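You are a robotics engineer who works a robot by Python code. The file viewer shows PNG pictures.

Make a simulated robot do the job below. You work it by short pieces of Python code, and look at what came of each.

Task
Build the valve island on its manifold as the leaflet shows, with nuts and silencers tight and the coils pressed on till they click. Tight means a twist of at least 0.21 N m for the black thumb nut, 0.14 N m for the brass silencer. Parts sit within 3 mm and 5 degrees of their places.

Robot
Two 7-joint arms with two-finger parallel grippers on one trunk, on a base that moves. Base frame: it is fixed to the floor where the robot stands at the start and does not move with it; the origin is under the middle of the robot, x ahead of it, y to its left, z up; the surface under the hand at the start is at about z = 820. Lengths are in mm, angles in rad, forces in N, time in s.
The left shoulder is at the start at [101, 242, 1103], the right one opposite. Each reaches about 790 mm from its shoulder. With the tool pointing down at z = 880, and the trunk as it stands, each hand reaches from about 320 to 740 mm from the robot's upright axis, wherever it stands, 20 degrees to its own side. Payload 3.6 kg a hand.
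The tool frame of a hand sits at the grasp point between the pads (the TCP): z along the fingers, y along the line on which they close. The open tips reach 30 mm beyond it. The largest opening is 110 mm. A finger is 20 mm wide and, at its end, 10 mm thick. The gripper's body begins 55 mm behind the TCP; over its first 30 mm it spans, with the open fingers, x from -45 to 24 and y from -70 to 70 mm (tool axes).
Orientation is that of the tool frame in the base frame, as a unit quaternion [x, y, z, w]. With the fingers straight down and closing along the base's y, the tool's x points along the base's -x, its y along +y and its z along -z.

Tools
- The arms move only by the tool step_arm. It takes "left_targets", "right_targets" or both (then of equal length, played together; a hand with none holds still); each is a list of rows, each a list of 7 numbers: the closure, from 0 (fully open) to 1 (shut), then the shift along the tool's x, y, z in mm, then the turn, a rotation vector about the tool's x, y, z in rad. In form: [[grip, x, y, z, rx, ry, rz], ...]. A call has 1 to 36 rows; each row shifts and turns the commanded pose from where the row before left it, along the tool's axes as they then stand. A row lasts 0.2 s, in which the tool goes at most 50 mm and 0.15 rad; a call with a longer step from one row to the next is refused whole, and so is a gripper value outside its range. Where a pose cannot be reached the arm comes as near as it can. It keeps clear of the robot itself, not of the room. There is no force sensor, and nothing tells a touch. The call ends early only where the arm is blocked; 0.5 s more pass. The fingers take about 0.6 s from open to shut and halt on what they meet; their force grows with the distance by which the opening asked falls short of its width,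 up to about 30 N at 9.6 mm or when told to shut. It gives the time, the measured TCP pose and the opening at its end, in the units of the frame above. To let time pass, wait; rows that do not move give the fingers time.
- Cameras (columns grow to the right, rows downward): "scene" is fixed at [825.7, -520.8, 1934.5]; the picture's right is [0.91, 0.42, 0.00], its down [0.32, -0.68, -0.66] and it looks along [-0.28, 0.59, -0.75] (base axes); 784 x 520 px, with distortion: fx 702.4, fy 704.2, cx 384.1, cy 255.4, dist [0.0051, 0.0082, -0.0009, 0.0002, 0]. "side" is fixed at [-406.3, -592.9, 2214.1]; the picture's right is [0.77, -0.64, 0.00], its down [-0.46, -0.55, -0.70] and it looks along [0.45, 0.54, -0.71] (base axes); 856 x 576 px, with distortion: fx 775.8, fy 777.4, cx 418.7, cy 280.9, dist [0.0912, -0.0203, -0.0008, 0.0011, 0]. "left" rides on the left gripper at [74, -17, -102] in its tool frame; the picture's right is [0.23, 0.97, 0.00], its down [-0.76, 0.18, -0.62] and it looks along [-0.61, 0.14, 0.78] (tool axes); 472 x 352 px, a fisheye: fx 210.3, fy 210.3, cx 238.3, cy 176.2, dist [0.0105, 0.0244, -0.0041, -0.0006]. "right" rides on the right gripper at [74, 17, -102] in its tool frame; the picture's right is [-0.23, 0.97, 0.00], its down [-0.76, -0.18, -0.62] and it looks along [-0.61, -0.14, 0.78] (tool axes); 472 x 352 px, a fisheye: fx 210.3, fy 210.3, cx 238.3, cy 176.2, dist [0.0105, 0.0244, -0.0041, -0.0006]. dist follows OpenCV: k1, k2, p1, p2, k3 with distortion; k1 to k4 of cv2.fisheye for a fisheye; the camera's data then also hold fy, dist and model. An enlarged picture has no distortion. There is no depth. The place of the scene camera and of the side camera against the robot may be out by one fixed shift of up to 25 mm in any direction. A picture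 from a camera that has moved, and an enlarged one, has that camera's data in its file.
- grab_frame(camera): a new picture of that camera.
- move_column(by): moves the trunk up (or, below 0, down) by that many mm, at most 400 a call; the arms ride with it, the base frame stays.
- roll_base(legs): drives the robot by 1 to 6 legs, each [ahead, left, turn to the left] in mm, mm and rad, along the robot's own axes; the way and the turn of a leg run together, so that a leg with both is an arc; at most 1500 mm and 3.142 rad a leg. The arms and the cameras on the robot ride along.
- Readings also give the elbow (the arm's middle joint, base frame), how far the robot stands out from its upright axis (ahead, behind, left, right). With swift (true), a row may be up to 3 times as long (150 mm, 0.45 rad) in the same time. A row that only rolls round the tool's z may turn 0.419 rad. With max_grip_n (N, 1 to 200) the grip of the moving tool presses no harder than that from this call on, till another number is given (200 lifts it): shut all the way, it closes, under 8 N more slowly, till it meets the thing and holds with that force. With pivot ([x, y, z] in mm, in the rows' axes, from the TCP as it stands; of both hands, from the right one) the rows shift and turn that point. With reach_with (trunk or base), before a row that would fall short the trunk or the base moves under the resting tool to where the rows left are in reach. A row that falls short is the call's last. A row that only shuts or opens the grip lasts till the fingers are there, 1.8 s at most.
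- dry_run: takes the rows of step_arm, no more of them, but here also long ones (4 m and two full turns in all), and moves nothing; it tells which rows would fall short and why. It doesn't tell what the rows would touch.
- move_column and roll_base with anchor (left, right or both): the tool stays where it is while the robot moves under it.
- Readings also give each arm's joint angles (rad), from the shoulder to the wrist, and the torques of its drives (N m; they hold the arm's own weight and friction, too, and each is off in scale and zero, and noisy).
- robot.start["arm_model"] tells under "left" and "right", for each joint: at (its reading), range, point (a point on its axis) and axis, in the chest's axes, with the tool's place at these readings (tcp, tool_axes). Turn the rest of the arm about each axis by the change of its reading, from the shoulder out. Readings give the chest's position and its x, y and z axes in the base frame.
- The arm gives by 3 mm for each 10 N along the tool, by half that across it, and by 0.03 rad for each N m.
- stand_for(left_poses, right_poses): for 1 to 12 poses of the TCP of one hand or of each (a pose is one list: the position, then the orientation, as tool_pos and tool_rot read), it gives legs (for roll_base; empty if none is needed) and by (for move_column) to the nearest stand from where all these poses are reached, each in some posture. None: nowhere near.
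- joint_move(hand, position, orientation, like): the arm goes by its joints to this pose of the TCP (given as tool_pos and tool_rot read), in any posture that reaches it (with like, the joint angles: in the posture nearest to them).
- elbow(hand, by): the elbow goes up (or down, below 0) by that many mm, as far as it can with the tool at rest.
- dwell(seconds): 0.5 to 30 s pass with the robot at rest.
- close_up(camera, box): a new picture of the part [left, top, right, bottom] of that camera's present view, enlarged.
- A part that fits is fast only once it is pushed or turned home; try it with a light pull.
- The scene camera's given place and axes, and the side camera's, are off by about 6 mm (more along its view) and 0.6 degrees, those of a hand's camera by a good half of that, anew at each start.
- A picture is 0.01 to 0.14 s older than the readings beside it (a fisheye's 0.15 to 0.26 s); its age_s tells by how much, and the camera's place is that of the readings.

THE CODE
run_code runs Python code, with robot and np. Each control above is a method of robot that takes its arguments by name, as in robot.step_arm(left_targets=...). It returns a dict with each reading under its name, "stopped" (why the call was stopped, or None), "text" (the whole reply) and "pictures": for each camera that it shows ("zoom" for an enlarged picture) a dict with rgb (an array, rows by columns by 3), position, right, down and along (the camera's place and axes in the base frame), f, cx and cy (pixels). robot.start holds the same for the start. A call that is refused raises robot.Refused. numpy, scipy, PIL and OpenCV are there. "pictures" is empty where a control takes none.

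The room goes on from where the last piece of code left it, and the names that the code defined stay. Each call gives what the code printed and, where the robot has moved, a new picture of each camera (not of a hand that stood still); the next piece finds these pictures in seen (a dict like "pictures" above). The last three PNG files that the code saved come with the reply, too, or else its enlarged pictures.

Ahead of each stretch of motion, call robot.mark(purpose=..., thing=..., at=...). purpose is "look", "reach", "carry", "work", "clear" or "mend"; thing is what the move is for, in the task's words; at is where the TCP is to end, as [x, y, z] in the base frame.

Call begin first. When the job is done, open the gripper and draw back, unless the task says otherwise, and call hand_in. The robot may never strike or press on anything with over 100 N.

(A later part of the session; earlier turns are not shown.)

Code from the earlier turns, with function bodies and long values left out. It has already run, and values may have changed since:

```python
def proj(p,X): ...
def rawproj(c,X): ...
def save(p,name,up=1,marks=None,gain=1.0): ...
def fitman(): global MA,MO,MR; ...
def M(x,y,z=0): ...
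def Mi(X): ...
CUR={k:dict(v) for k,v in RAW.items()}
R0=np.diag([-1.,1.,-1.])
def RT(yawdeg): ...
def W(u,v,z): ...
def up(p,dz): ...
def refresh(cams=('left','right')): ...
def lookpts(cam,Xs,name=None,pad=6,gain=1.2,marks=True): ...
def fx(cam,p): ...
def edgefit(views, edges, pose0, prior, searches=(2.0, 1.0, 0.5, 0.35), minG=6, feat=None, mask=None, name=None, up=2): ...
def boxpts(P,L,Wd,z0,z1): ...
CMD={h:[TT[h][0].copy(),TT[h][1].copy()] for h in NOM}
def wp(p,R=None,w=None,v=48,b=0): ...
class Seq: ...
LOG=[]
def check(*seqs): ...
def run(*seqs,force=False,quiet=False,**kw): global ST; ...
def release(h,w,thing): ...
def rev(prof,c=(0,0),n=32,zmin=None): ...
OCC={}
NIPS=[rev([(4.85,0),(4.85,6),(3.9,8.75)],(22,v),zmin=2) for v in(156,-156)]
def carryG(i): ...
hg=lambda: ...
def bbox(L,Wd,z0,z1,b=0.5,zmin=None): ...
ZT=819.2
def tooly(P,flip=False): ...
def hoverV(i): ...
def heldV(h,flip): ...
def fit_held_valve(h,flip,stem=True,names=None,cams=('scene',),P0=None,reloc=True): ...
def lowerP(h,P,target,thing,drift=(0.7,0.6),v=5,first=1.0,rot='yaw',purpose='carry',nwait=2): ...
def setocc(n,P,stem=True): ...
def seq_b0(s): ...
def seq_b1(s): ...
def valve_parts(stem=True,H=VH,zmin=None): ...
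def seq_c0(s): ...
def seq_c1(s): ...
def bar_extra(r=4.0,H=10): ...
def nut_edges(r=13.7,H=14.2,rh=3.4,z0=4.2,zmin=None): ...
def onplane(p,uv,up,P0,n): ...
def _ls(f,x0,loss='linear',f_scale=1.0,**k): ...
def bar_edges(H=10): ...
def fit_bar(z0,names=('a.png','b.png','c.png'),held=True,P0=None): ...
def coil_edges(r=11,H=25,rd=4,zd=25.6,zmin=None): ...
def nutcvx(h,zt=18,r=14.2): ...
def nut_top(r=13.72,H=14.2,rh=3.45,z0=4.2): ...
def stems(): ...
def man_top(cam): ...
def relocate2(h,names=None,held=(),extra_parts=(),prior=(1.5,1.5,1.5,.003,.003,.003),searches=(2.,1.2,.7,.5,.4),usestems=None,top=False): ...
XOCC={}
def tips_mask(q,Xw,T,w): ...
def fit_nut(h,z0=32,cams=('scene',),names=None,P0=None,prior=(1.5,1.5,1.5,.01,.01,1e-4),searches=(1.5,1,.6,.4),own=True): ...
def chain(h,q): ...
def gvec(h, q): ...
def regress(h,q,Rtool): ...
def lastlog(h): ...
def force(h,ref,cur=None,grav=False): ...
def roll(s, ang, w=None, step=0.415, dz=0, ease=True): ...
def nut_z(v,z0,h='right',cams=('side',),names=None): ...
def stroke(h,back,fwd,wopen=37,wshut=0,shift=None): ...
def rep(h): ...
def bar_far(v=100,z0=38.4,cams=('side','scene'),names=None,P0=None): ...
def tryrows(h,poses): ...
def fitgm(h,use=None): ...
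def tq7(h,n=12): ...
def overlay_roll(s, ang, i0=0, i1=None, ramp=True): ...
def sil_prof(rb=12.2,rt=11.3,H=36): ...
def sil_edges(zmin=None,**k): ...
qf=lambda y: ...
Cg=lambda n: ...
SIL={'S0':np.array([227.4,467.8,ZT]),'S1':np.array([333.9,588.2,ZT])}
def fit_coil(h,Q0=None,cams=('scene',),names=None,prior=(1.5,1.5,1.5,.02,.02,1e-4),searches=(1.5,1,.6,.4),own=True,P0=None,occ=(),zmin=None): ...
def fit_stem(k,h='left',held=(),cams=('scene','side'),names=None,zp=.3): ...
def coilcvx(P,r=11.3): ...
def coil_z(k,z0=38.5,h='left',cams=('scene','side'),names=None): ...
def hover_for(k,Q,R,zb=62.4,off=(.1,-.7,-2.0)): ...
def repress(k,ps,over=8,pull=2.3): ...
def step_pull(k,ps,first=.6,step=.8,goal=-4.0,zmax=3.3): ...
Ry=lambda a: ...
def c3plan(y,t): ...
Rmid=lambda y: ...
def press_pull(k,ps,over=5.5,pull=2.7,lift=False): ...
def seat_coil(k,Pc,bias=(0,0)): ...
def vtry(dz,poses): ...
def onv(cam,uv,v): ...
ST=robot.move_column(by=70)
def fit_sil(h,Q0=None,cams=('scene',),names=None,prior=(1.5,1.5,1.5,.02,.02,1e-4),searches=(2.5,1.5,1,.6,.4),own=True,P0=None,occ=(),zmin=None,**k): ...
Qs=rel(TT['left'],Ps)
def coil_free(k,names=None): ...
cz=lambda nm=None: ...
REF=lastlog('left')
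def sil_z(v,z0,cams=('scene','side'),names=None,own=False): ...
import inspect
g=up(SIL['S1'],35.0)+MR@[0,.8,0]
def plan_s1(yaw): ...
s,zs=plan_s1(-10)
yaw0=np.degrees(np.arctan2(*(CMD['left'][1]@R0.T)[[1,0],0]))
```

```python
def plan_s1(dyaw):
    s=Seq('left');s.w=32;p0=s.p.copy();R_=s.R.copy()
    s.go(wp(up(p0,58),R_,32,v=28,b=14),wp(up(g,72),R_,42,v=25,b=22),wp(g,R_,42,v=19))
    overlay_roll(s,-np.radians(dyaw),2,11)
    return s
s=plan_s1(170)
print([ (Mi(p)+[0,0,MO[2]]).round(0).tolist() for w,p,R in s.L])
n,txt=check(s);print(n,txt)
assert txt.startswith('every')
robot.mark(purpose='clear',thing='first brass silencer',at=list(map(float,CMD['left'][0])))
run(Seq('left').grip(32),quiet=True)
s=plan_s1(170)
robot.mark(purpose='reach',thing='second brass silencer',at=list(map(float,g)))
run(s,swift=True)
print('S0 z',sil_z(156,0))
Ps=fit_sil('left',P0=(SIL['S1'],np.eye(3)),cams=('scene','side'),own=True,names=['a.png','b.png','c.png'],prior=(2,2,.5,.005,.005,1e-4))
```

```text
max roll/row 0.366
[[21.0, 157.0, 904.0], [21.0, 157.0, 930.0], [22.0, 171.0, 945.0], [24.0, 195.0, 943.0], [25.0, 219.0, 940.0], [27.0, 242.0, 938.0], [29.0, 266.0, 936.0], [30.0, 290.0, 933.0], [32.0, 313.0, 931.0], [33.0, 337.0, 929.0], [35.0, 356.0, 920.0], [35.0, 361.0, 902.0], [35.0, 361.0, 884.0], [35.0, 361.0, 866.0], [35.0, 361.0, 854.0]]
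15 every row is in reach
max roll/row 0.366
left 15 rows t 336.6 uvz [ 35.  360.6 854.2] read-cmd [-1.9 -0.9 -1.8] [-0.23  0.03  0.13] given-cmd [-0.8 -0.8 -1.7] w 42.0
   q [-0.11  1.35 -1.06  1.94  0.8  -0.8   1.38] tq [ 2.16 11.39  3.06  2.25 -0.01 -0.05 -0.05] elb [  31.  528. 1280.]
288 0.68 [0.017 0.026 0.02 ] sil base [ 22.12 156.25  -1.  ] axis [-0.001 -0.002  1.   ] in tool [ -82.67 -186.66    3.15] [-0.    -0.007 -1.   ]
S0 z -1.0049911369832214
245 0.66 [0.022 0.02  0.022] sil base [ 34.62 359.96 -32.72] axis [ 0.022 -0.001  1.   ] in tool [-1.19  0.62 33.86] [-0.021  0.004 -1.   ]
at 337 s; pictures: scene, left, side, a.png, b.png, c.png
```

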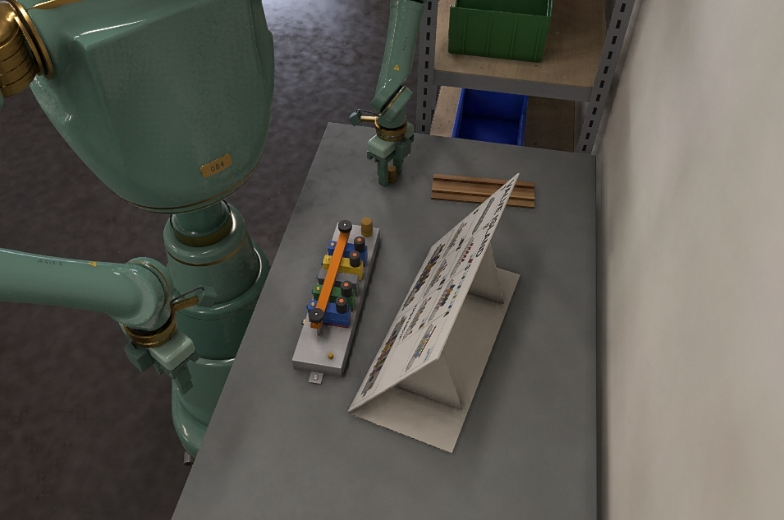

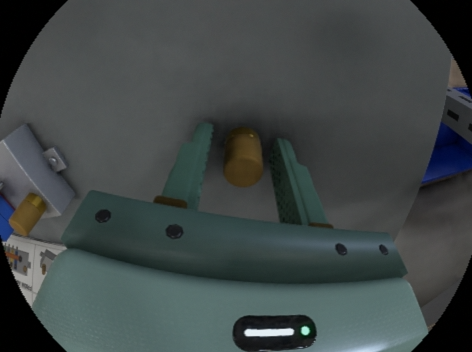

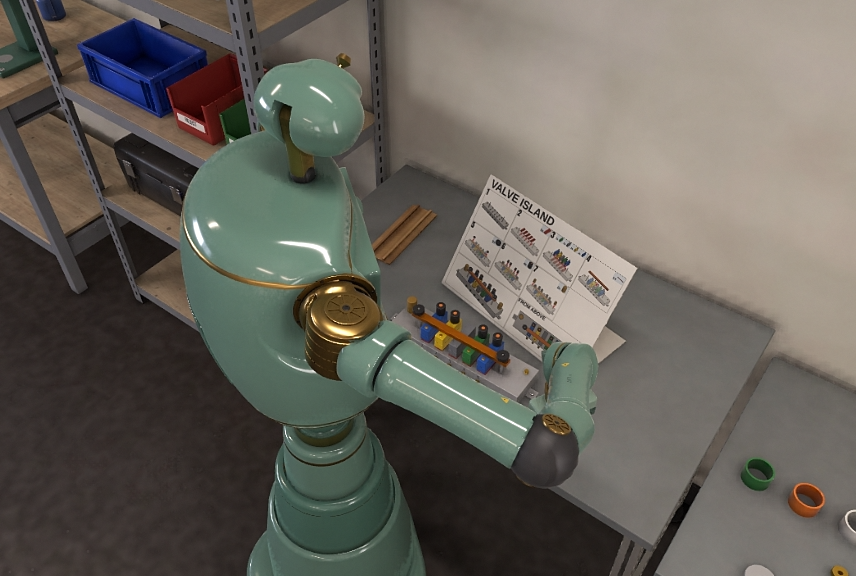

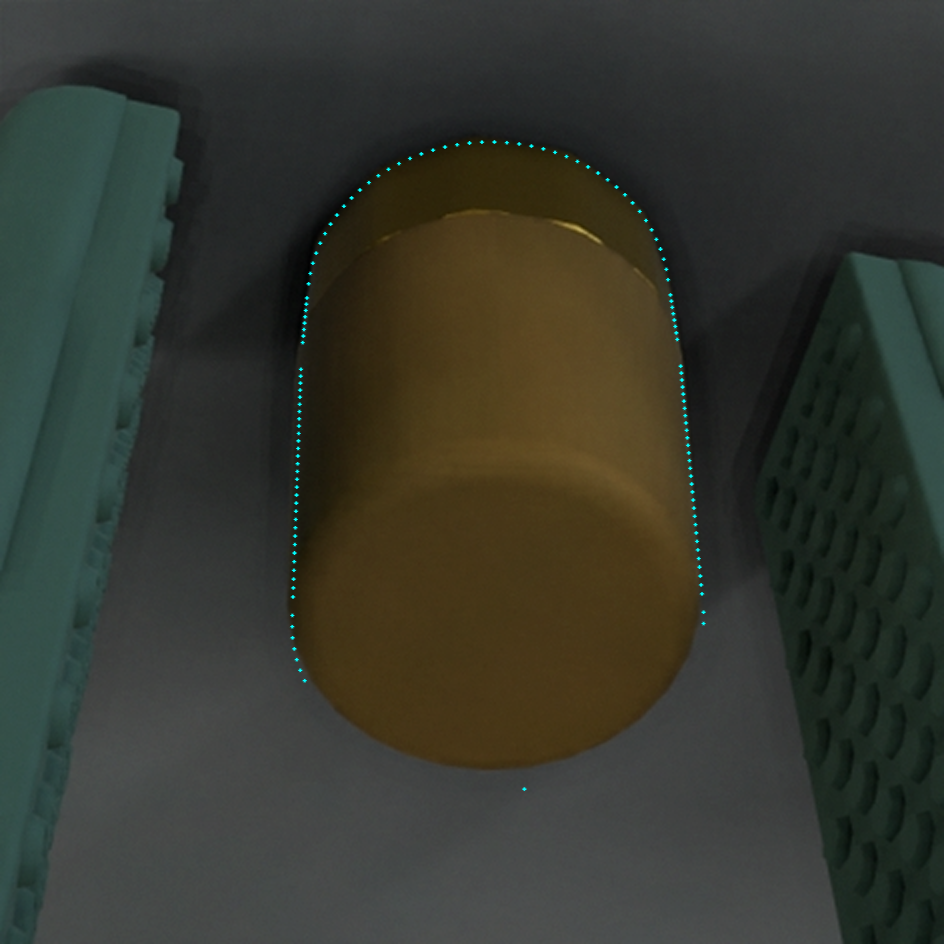

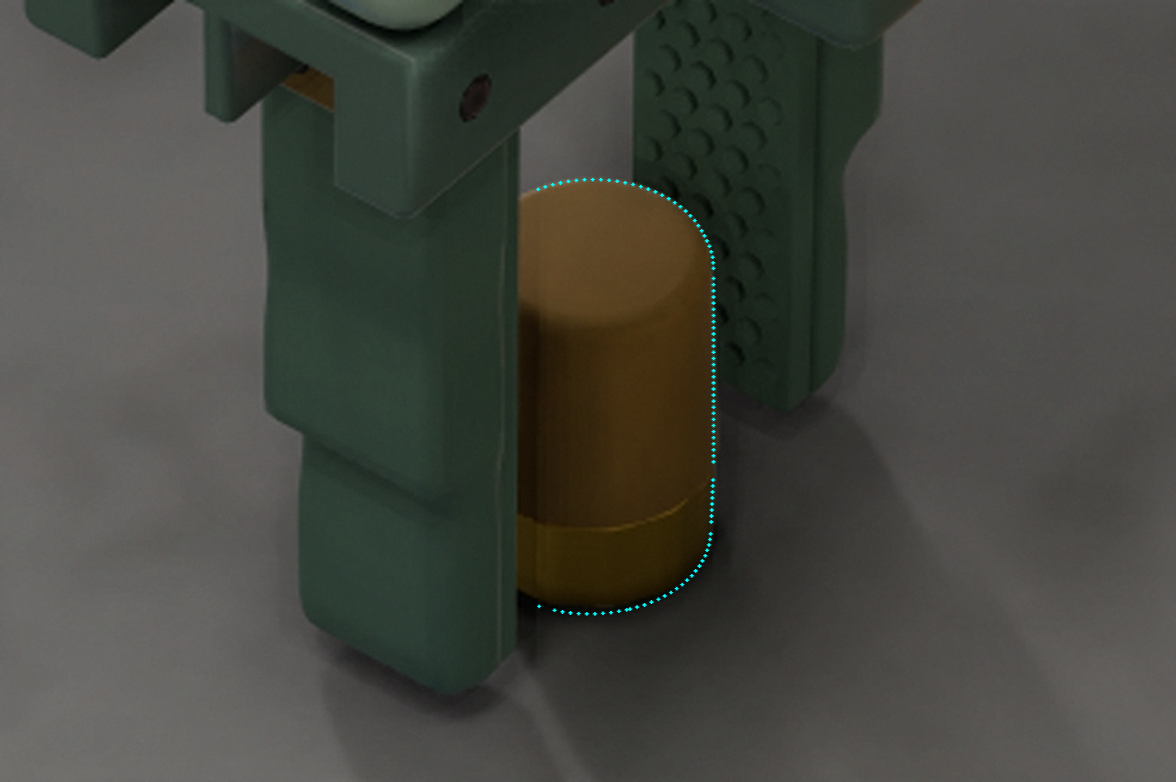

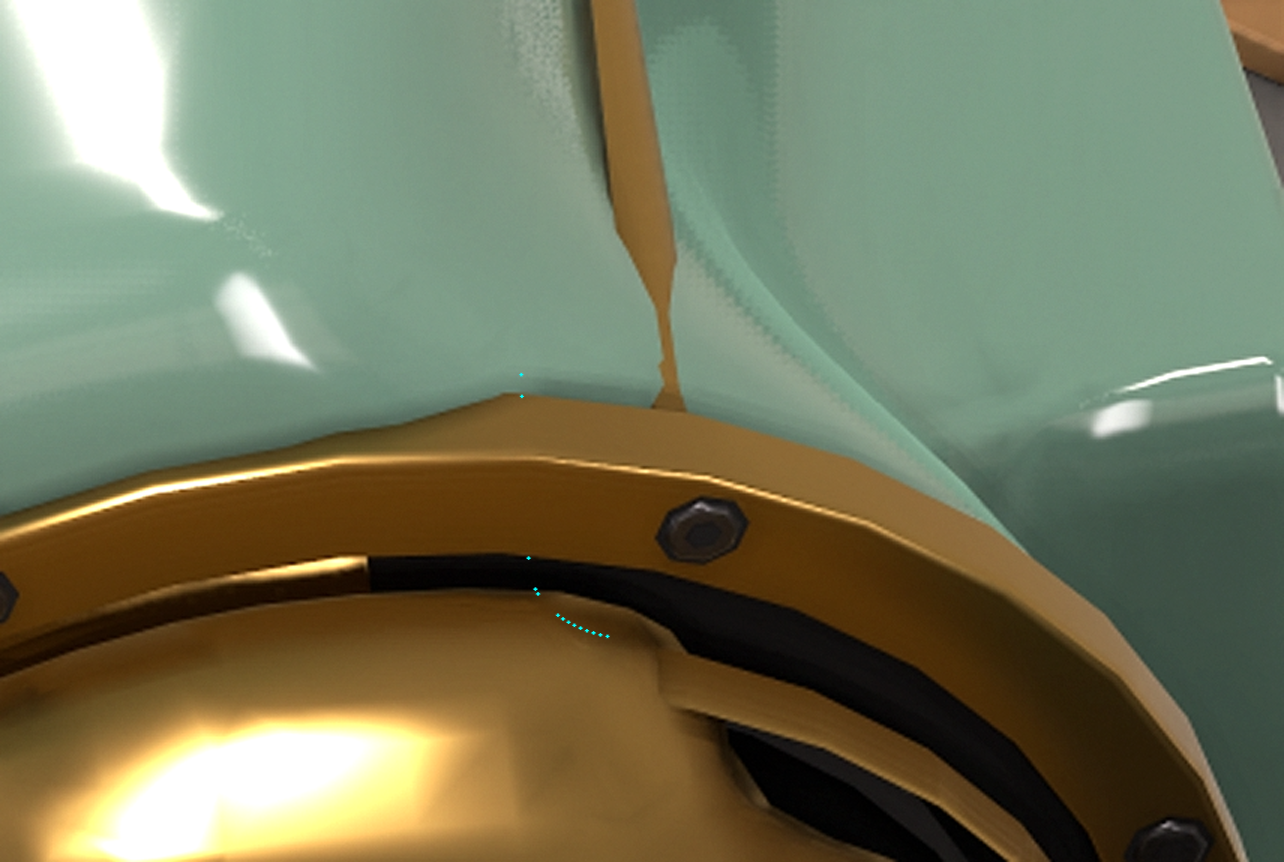

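```python
def plan_carry(yaw):
    Rn=RT(yaw);hv=M(22,-156,13.3)-Rn@[-.8,.2,33.8]-MR@[0,-1.2,-1.5]
    s=Seq('left');s.w=0;p0=s.p.copy()
    s.go(wp(up(p0,45),s.R,0,v=26,b=25),wp(W(28,200,972),None,0,v=48,b=50),wp(W(22,-150,972),Rn,0,v=48,b=35),wp(up(hv,25),Rn,0,v=26,b=8),wp(hv,Rn,0,v=14))
    return s,hv,Rn
for yaw in (10,20,30,40,50):
    try:
        s,hv,Rn=plan_carry(yaw)
    except Exception as e:
        print('err',e);break
    n0=len(s.L);t1=check(s)[1]
    res=[]
    for ang in (4.8,5.1,5.4,5.7):
        s2,_,_=plan_carry(yaw);s2.L=s2.L[::2]+[s2.L[-1]];roll(s2,ang,ease=False)
        r=robot.dry_run(left_targets=s2.rows());res.append((ang,r['text'][:40]))
    print(yaw,n0,t1[:80],res)
print([ (Mi(p)+[0,0,MO[2]]).round(0).tolist() for w,p,R in s.L])
```

```text
10 18 every row is in reach [(4.8, 'every row is in reach'), (5.1, 'every row is in reach'), (5.4, 'left hand would fall short: row 24 (row '), (5.7, 'left hand would fall short: row 23, 24 (')]
20 18 every row is in reach [(4.8, 'every row is in reach'), (5.1, 'every row is in reach'), (5.4, 'left hand would fall short: row 24 (row '), (5.7, 'left hand would fall short: row 23, 24 (')]
30 18 every row is in reach [(4.8, 'every row is in reach'), (5.1, 'every row is in reach'), (5.4, 'every row is in reach'), (5.7, 'left hand would fall short: row 24 (row ')]
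40 18 every row is in reach [(4.8, 'every row is in reach'), (5.1, 'every row is in reach'), (5.4, 'every row is in reach'), (5.7, 'left hand would fall short: row 24 (row ')]
50 18 every row is in reach [(4.8, 'every row is in reach'), (5.1, 'every row is in reach'), (5.4, 'every row is in reach'), (5.7, 'every row is in reach')]
[[35.0, 361.0, 870.0], [35.0, 356.0, 894.0], [34.0, 331.0, 913.0], [32.0, 291.0, 931.0], [30.0, 249.0, 950.0], [28.0, 205.0, 966.0], [27.0, 159.0, 972.0], [27.0, 114.0, 972.0], [26.0, 69.0, 972.0], [25.0, 25.0, 972.0], [24.0, -20.0, 972.0], [23.0, -64.0, 972.0], [23.0, -108.0, 972.0], [22.0, -140.0, 965.0], [22.0, -153.0, 944.0], [21.0, -155.0, 924.0], [21.0, -155.0, 911.0], [21.0, -155.0, 900.0]]
at 337 s; pictures: scene, side
```

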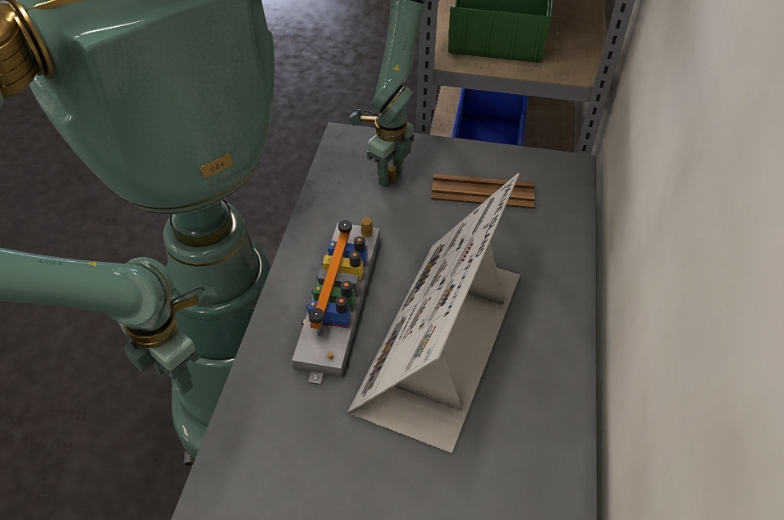

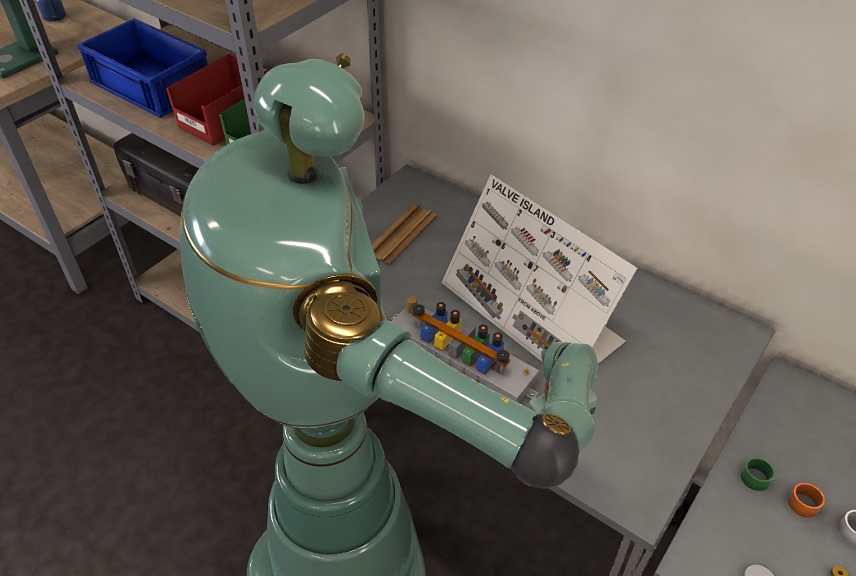

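```python
def ray_raw(cam,px):
    c=fx(cam,CUR[cam])
    from scipy.optimize import least_squares
    return c
from scipy.optimize import least_squares
def tri(a,b,x0):
    cs,cd=fx('scene',CUR['scene']),fx('side',CUR['side'])
    r=least_squares(lambda X:np.r_[rawproj(cs,X[None])[0]-a,rawproj(cd,X[None])[0]-b],x0);return r.x,r.fun
tn,e1=tri((441,357),(637,267),W(200,-240,1100));tf,e2=tri((519,174),(491,176),W(300,160,1100))
cs=fx('scene',CUR['scene']);bn=least_squares(lambda x:rawproj(cs,np.array([[x[0],x[1],ZT+2]]))[0]-[349,411],W(75,-244,ZT)[:2]).x;bn=np.r_[bn,ZT+2]
nrm=np.cross(tf-tn,bn-tn);nrm/=np.linalg.norm(nrm);nrm*=np.sign(nrm[2])
print(Mi(tn),e1.round(1),Mi(tf),e2.round(1),Mi(bn),nrm@MR)
for z,r in((858,30),(943,80),(975,110),(1000,110)):
    X=W(22,-156,z);print(z,r,'clear',round((X-bn)@nrm-r*np.linalg.norm(nrm[:2]),0))
```

```text
[ 225.16764235 -269.83313838  231.4298148 ] [-0.2  0.5 -0.4 -0.6] [306.89090691 138.26237121 228.63829491] [-0.2  0.5 -0.3 -0.7] [  74.08342252 -238.86648966  -30.0876118 ] [-0.84392615  0.17247538  0.50797727]
858 30 clear 51.0
943 80 clear 51.0
975 110 clear 42.0
1000 110 clear 54.0
at 337 s; pictures: none, as the robot has not moved
```

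```python
robot.mark(purpose='reach',thing='second brass silencer',at=list(map(float,g)))
run(Seq('left').grip(0))
print('w',ST['left_grip_width'])
assert 21<ST['left_grip_width']<27
s,hv,Rn=plan_carry(42)
robot.mark(purpose='carry',thing='second brass silencer',at=list(map(float,hv)))
run(s);REF=lastlog('left')
Ps=fit_sil('left',Qs,cams=('scene','side'),own=False,occ=list(XOCC.values())+[OCC['bar']],names=['a.png','b.png'])
print('Qs prev',Qs)
v=lookpts('left',boxpts((Ps[0],MR),50,50,-15,39),name='c.png',pad=6,marks=False)
```

```text
left 1 rows t 337.1 uvz [ 35.  360.6 854.2] read-cmd [-1.6 -1.  -1.4] [-0.23  0.03  0.13] given-cmd [-0.5 -0.9 -1.3] w 23.7
   q [-0.11  1.35 -1.06  1.94  0.8  -0.8   1.38] tq [ 2.31 12.21  2.84  2.76  0.06  0.11 -0.05] elb [  31.  528. 1280.]
w 23.7
left 18 rows t 341.1 uvz [  21.4 -155.4  899.9] read-cmd [ 1.4 -1.4 -2.2] [ 0.04 -0.11  0.2 ] given-cmd [ 3.3  0.9 -2. ] w 24.2
   q [ 0.77 -0.06 -1.07  0.94  1.14 -1.72  2.54] tq [13.02 -4.48  3.53  4.91 -0.1   0.11 -0.03] elb [ -10.  122. 1152.]
150 0.76 [0.034 0.028 0.038] sil base [  23.15 -155.84   13.69] axis [-0.031 -0.018  0.999] in tool [-0.09  0.57 32.79] [ 0.034 -0.002 -0.999]
Qs prev (array([-0.87394342,  0.35503061, 34.23116504]), array([[-0.99941145,  0.03408943,  0.00383037],
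       [ 0.0340554 ,  0.99938275, -0.00862272],
       [-0.00412195, -0.0084872 , -0.99995549]]))
at 341 s; pictures: scene, left, side, a.png, b.png, c.png
```

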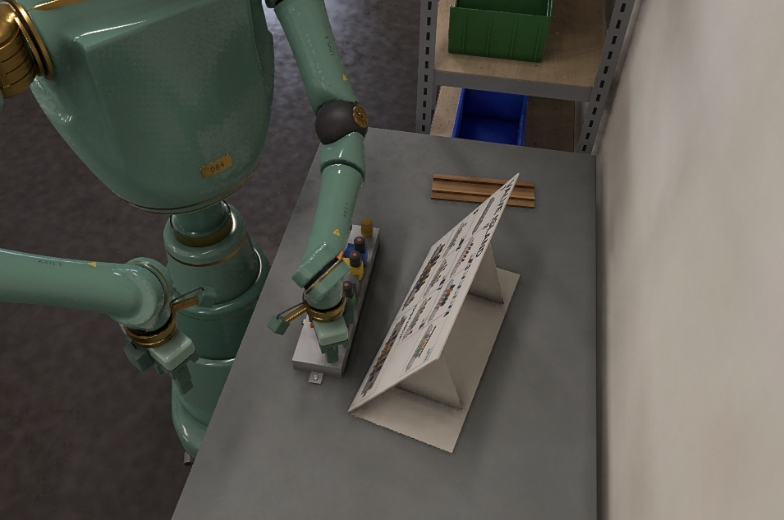

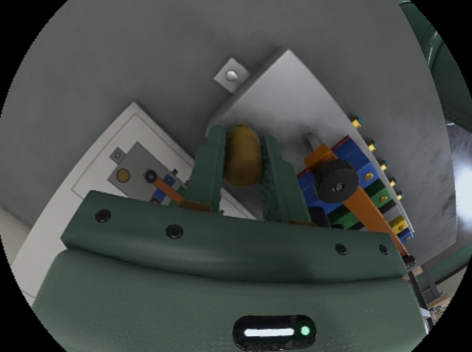

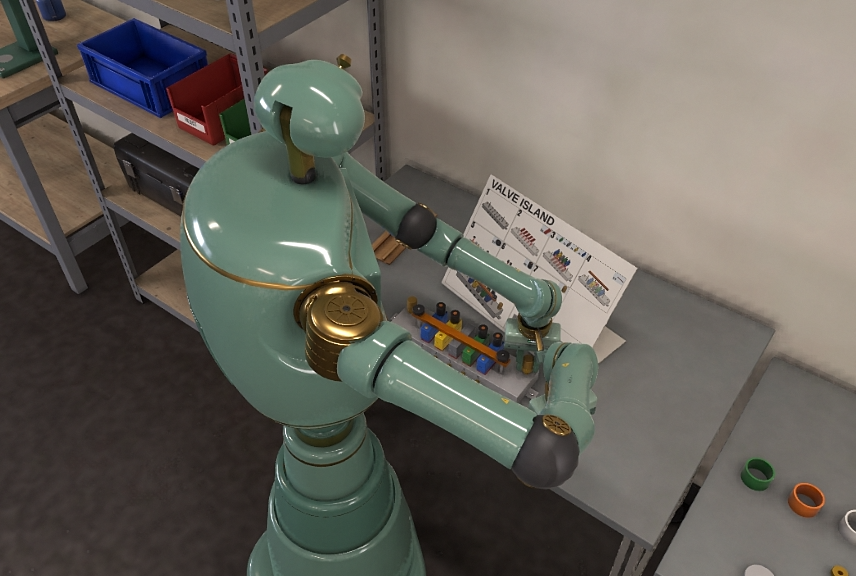

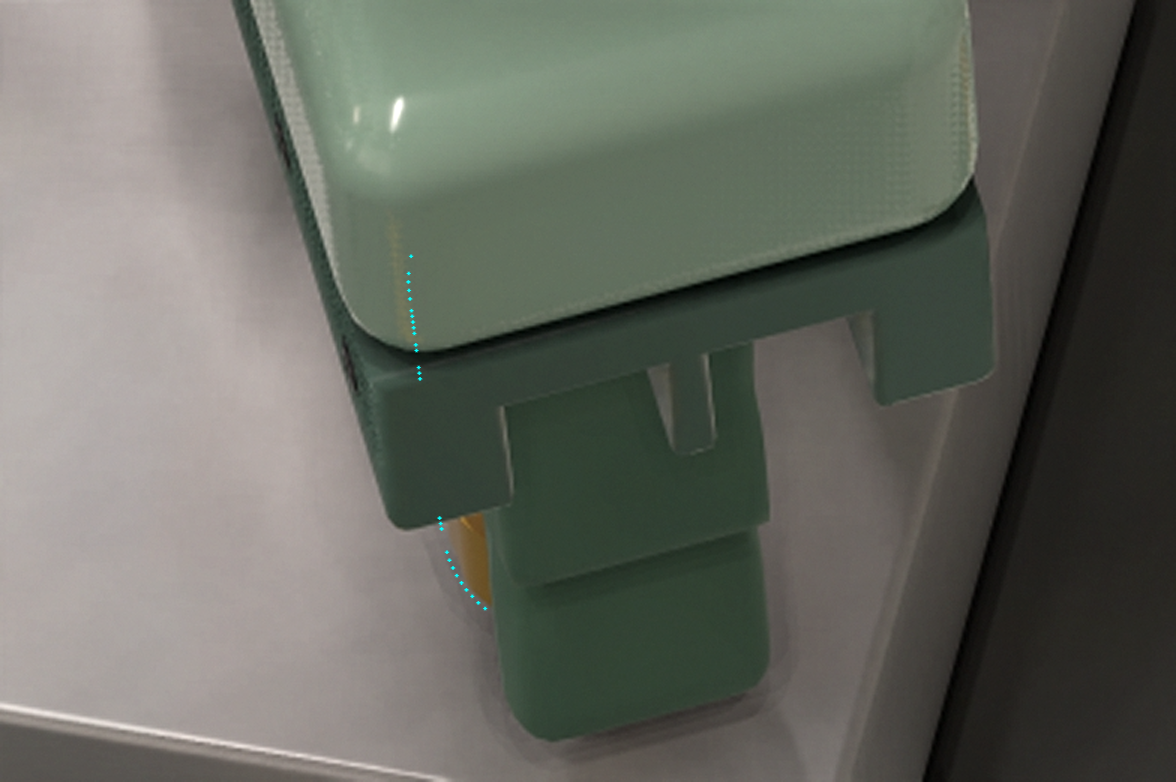

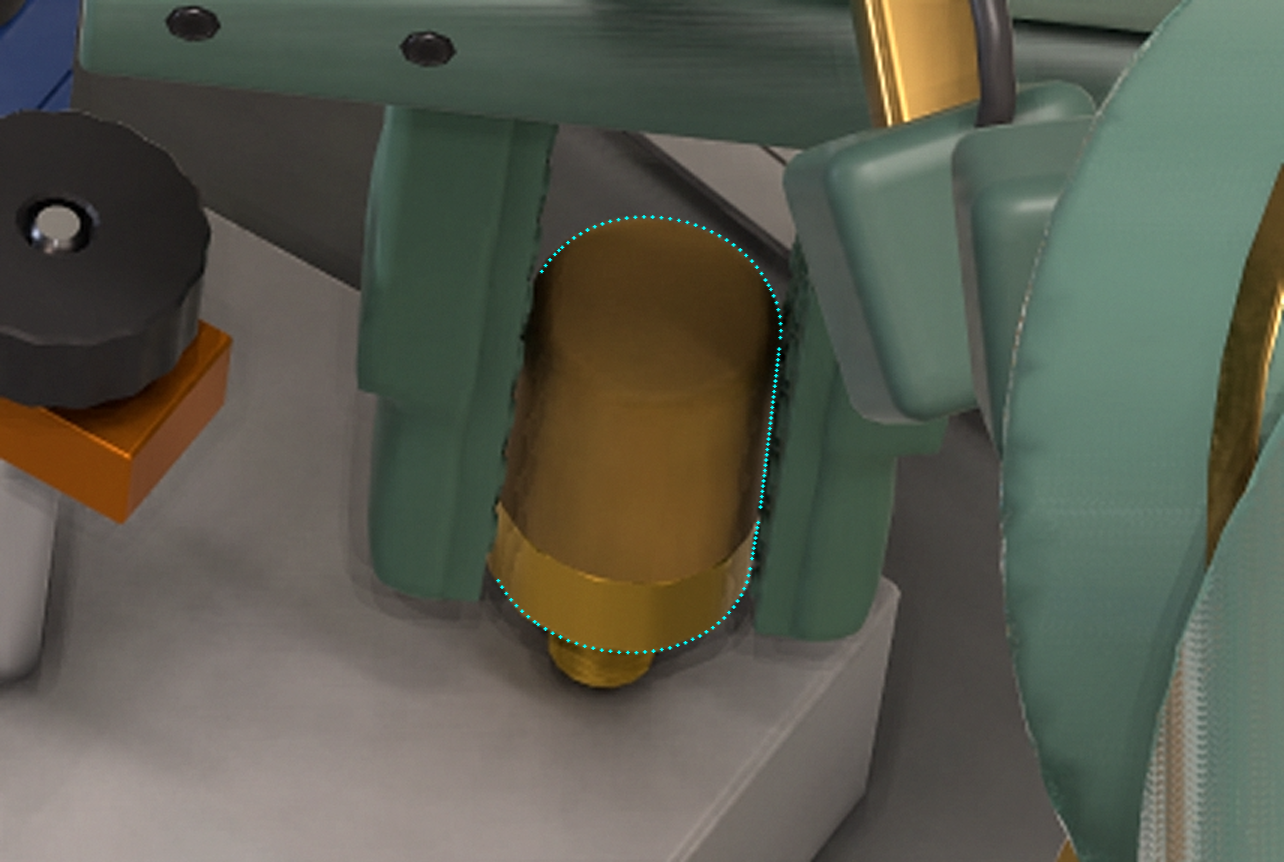

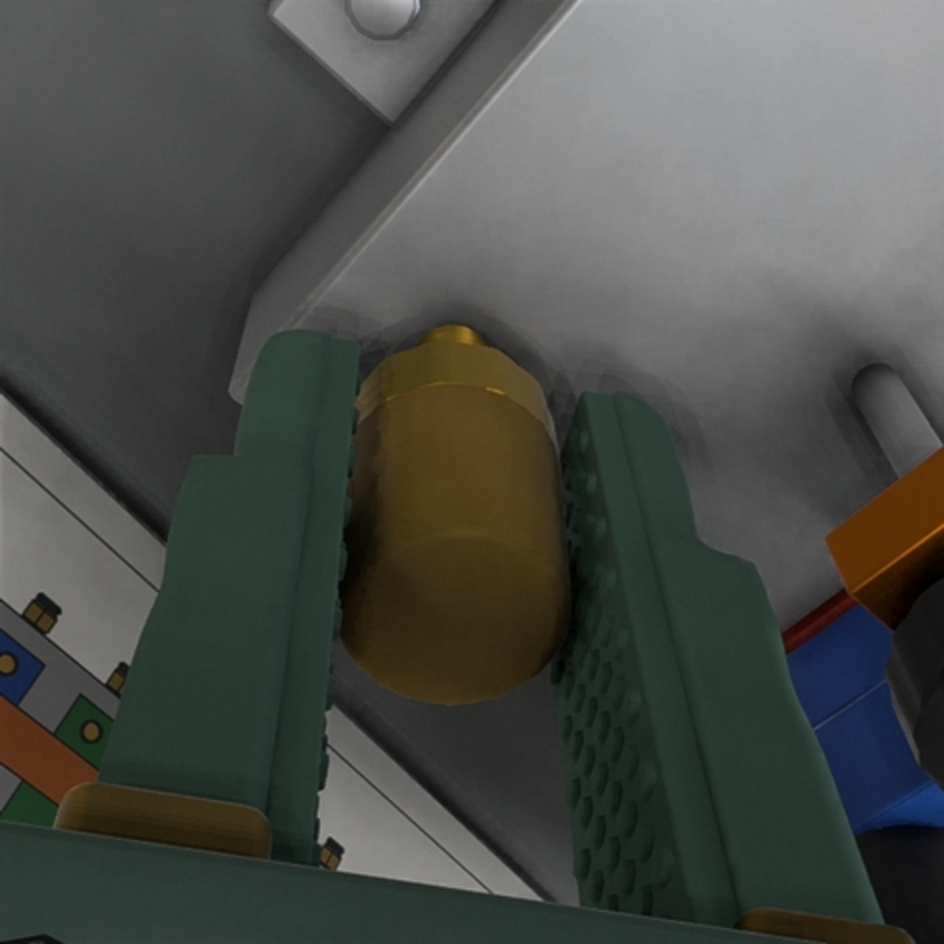

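```python
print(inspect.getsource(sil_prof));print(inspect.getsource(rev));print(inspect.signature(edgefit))
Ps=fit_sil('left',Qs,cams=('side',),own=True,occ=list(XOCC.values())+[OCC['bar']],names=['a.png','b.png'],prior=(1.5,1.5,.5,.004,.004,1e-4))
P2=fit_sil('left',P0=(M(22,-156,13.2),np.eye(3)),cams=('side',),own=False,prior=(1.5,1.5,.05,.003,.003,1e-4))
P3=fit_sil('left',(np.array([-.8,.3,33.8]),Qs[1]),cams=(),own=True,prior=(1.5,1.5,.05,.003,.003,1e-4))
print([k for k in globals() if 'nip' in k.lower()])
```

```text
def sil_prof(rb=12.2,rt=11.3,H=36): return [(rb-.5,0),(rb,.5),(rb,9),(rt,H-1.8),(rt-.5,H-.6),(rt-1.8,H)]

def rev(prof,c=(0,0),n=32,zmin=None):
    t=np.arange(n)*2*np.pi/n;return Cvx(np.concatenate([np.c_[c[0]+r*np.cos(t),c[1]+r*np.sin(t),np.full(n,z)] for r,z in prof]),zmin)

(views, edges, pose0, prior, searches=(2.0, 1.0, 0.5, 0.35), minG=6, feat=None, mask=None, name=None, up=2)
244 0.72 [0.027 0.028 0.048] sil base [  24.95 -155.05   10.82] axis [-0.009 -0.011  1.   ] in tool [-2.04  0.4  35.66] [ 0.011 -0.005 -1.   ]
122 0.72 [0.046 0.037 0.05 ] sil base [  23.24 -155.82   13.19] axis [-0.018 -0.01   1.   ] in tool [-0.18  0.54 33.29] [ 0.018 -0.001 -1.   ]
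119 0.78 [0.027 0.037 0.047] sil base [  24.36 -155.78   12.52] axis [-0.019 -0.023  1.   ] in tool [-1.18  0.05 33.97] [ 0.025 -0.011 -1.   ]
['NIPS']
at 341 s; pictures: a.png, b.png
```

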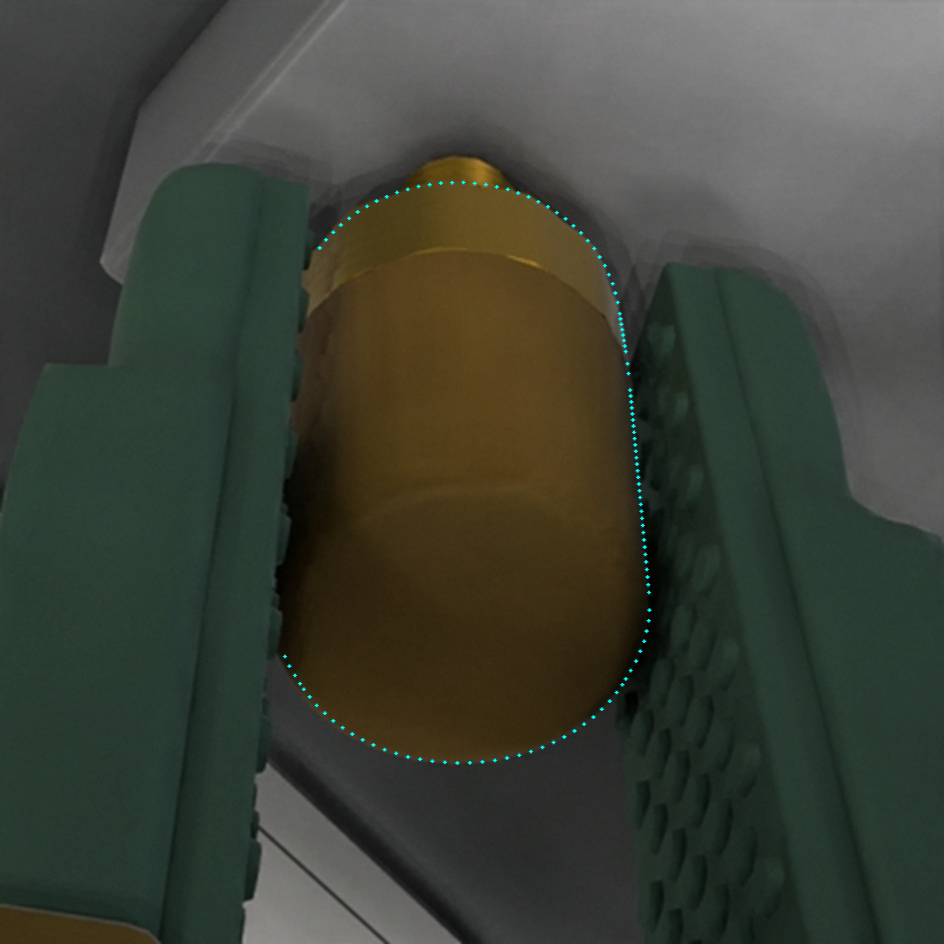

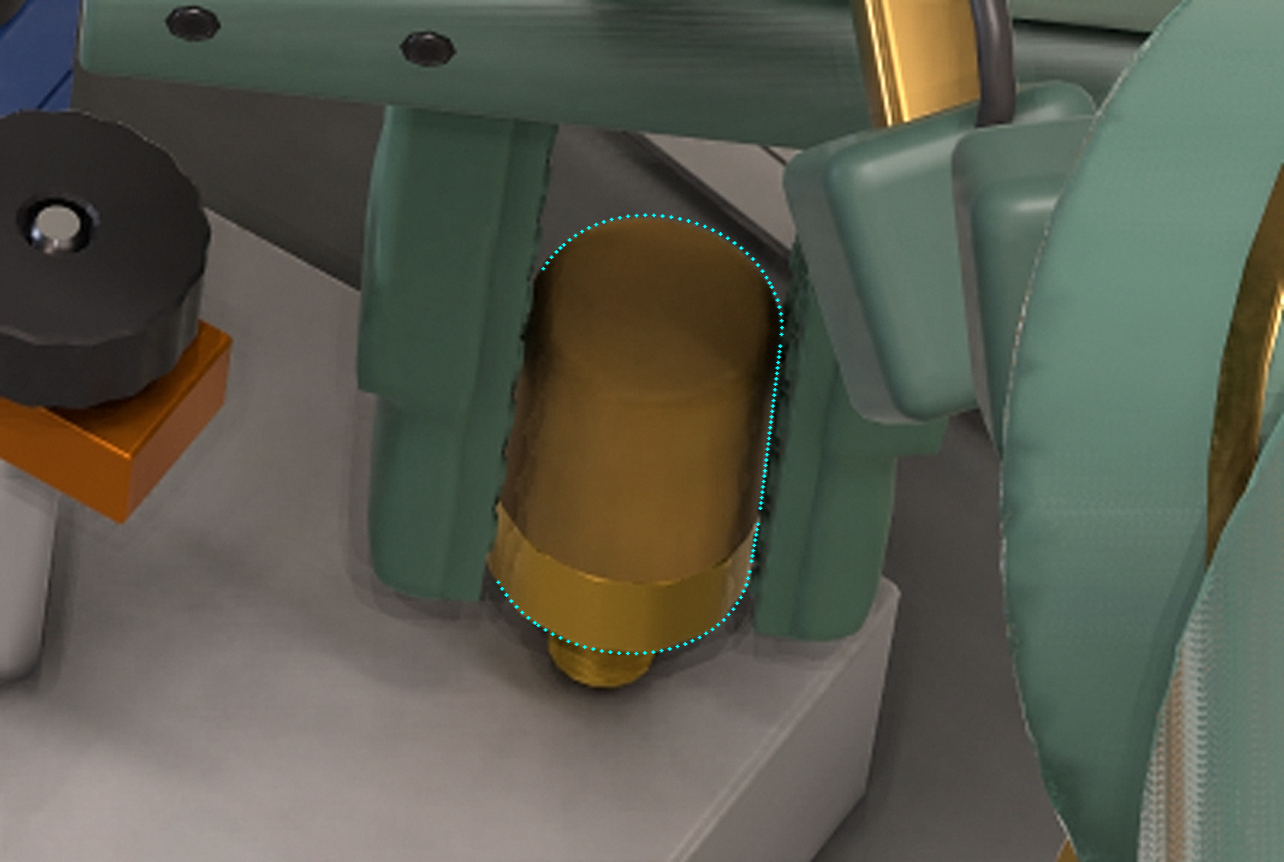

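```python
print(NIPS)
t=np.linspace(0,2*np.pi,40,endpoint=False)
for cam,nm in(('left','a.png'),('side','b.png'),('scene','c.png')):
    q=lookpts(cam,boxpts((M(22,-156,0),MR),26,26,-2,18),pad=2)
    pts=np.r_[[M(22+5*np.cos(a),-156+5*np.sin(a),0) for a in t],[M(23.4+12*np.cos(a),-155.8+12*np.sin(a),13.2) for a in t]]
    save(q,nm,1.5 if cam!='left' else 2,gain=1.6,marks=proj(q,pts))
```

```text
[<Cvx object at 0x7f78297b28e0>, <Cvx object at 0x7f78297422b0>]
at 341 s; pictures: a.png, b.png, c.png
```

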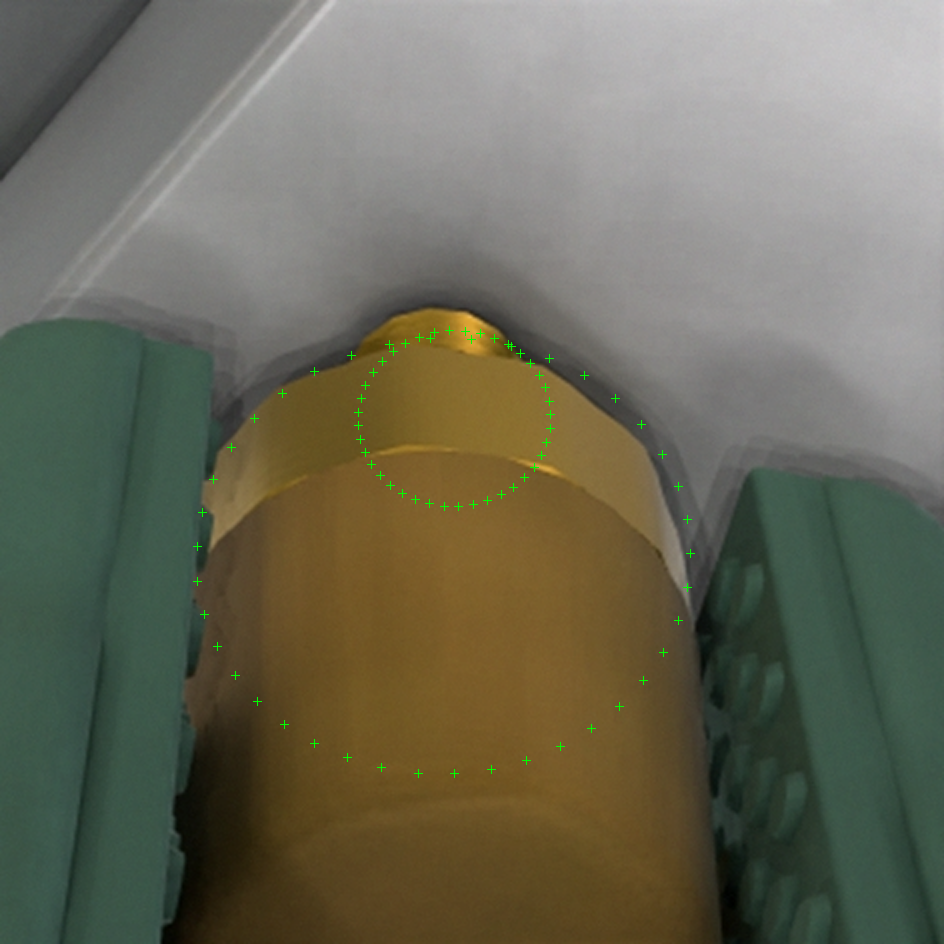

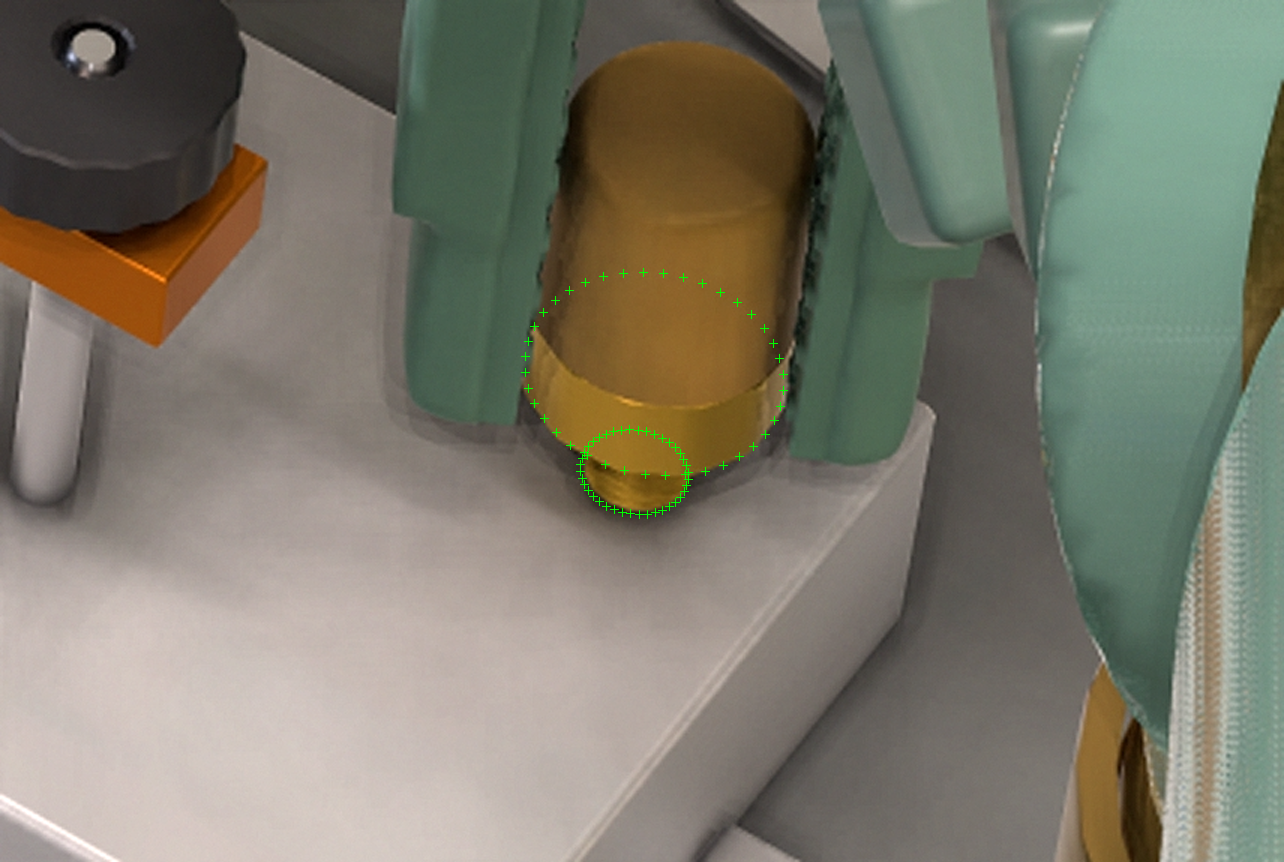

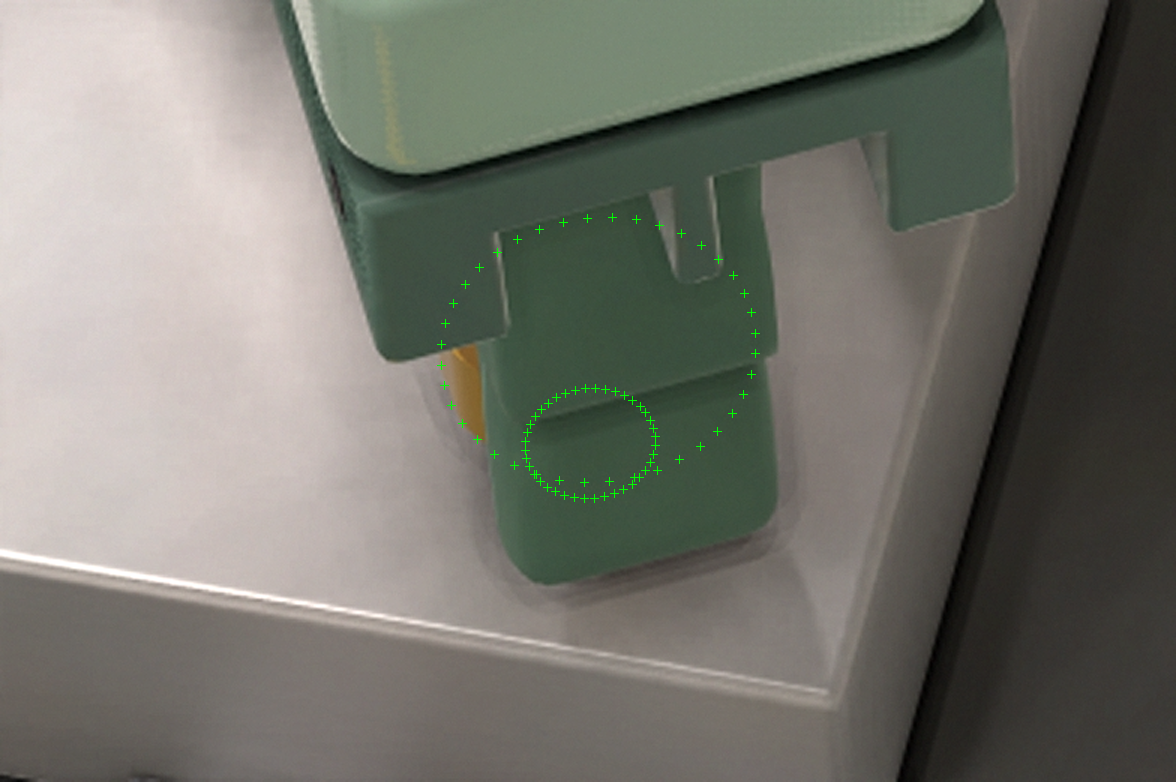

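```python
s=Seq('left');p0=s.p.copy();p1=p0+MR@[-1.8,-.45,-1.2];p2=p0+MR@[-1.8,-.45,-8.7]
s.L+=[(0,p1,s.R),(0,p1+(p2-p1)*.3,s.R),(0,p1+(p2-p1)*.7,s.R),(0,p2,s.R)];s.p=p2
robot.mark(purpose='carry',thing='second brass silencer',at=list(map(float,p2)))
run(s);force('left',REF)
P2=fit_sil('left',P0=(M(22,-156,4.6),np.eye(3)),cams=('side',),own=False,prior=(.3,.3,2,.003,.003,1e-4),names=['b.png'])
q=lookpts('left',boxpts((M(22,-156,0),MR),40,40,-2,40),pad=2,name='a.png',marks=False,gain=1.5)
q=lookpts('scene',boxpts((M(22,-156,0),MR),26,26,-2,18),pad=2);save(q,'c.png',1.5,gain=1.6,marks=proj(q,np.array([M(22+12*np.cos(a),-156+12*np.sin(a),4.6) for a in t])))
```

```text
left 4 rows t 342.2 uvz [  19.6 -155.8  891.2] read-cmd [ 2.3 -1.3 -0.7] [ 0.08 -0.21  0.31] given-cmd [ 2.1 -0.9 -1. ] w 23.6
   q [ 0.77 -0.07 -1.08  0.91  1.12 -1.68  2.52] tq [11.69 -6.1   3.04  5.17  0.35  0.3  -0.01] elb [ -13.  119. 1150.]
force on tool uvz [3.  0.6 1. ] moment [-0.09  0.1  -0.02] dtq [-1.33 -1.62 -0.49  0.26  0.45  0.19  0.02]
119 0.67 [0.228 0.175 0.367] sil base [  22.37 -156.1     4.07] axis [-0.013 -0.012  1.   ] in tool [-1.27  0.86 35.04] [ 0.013 -0.005 -1.   ]
at 342 s; pictures: scene, left, side, b.png, a.png, c.png
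```

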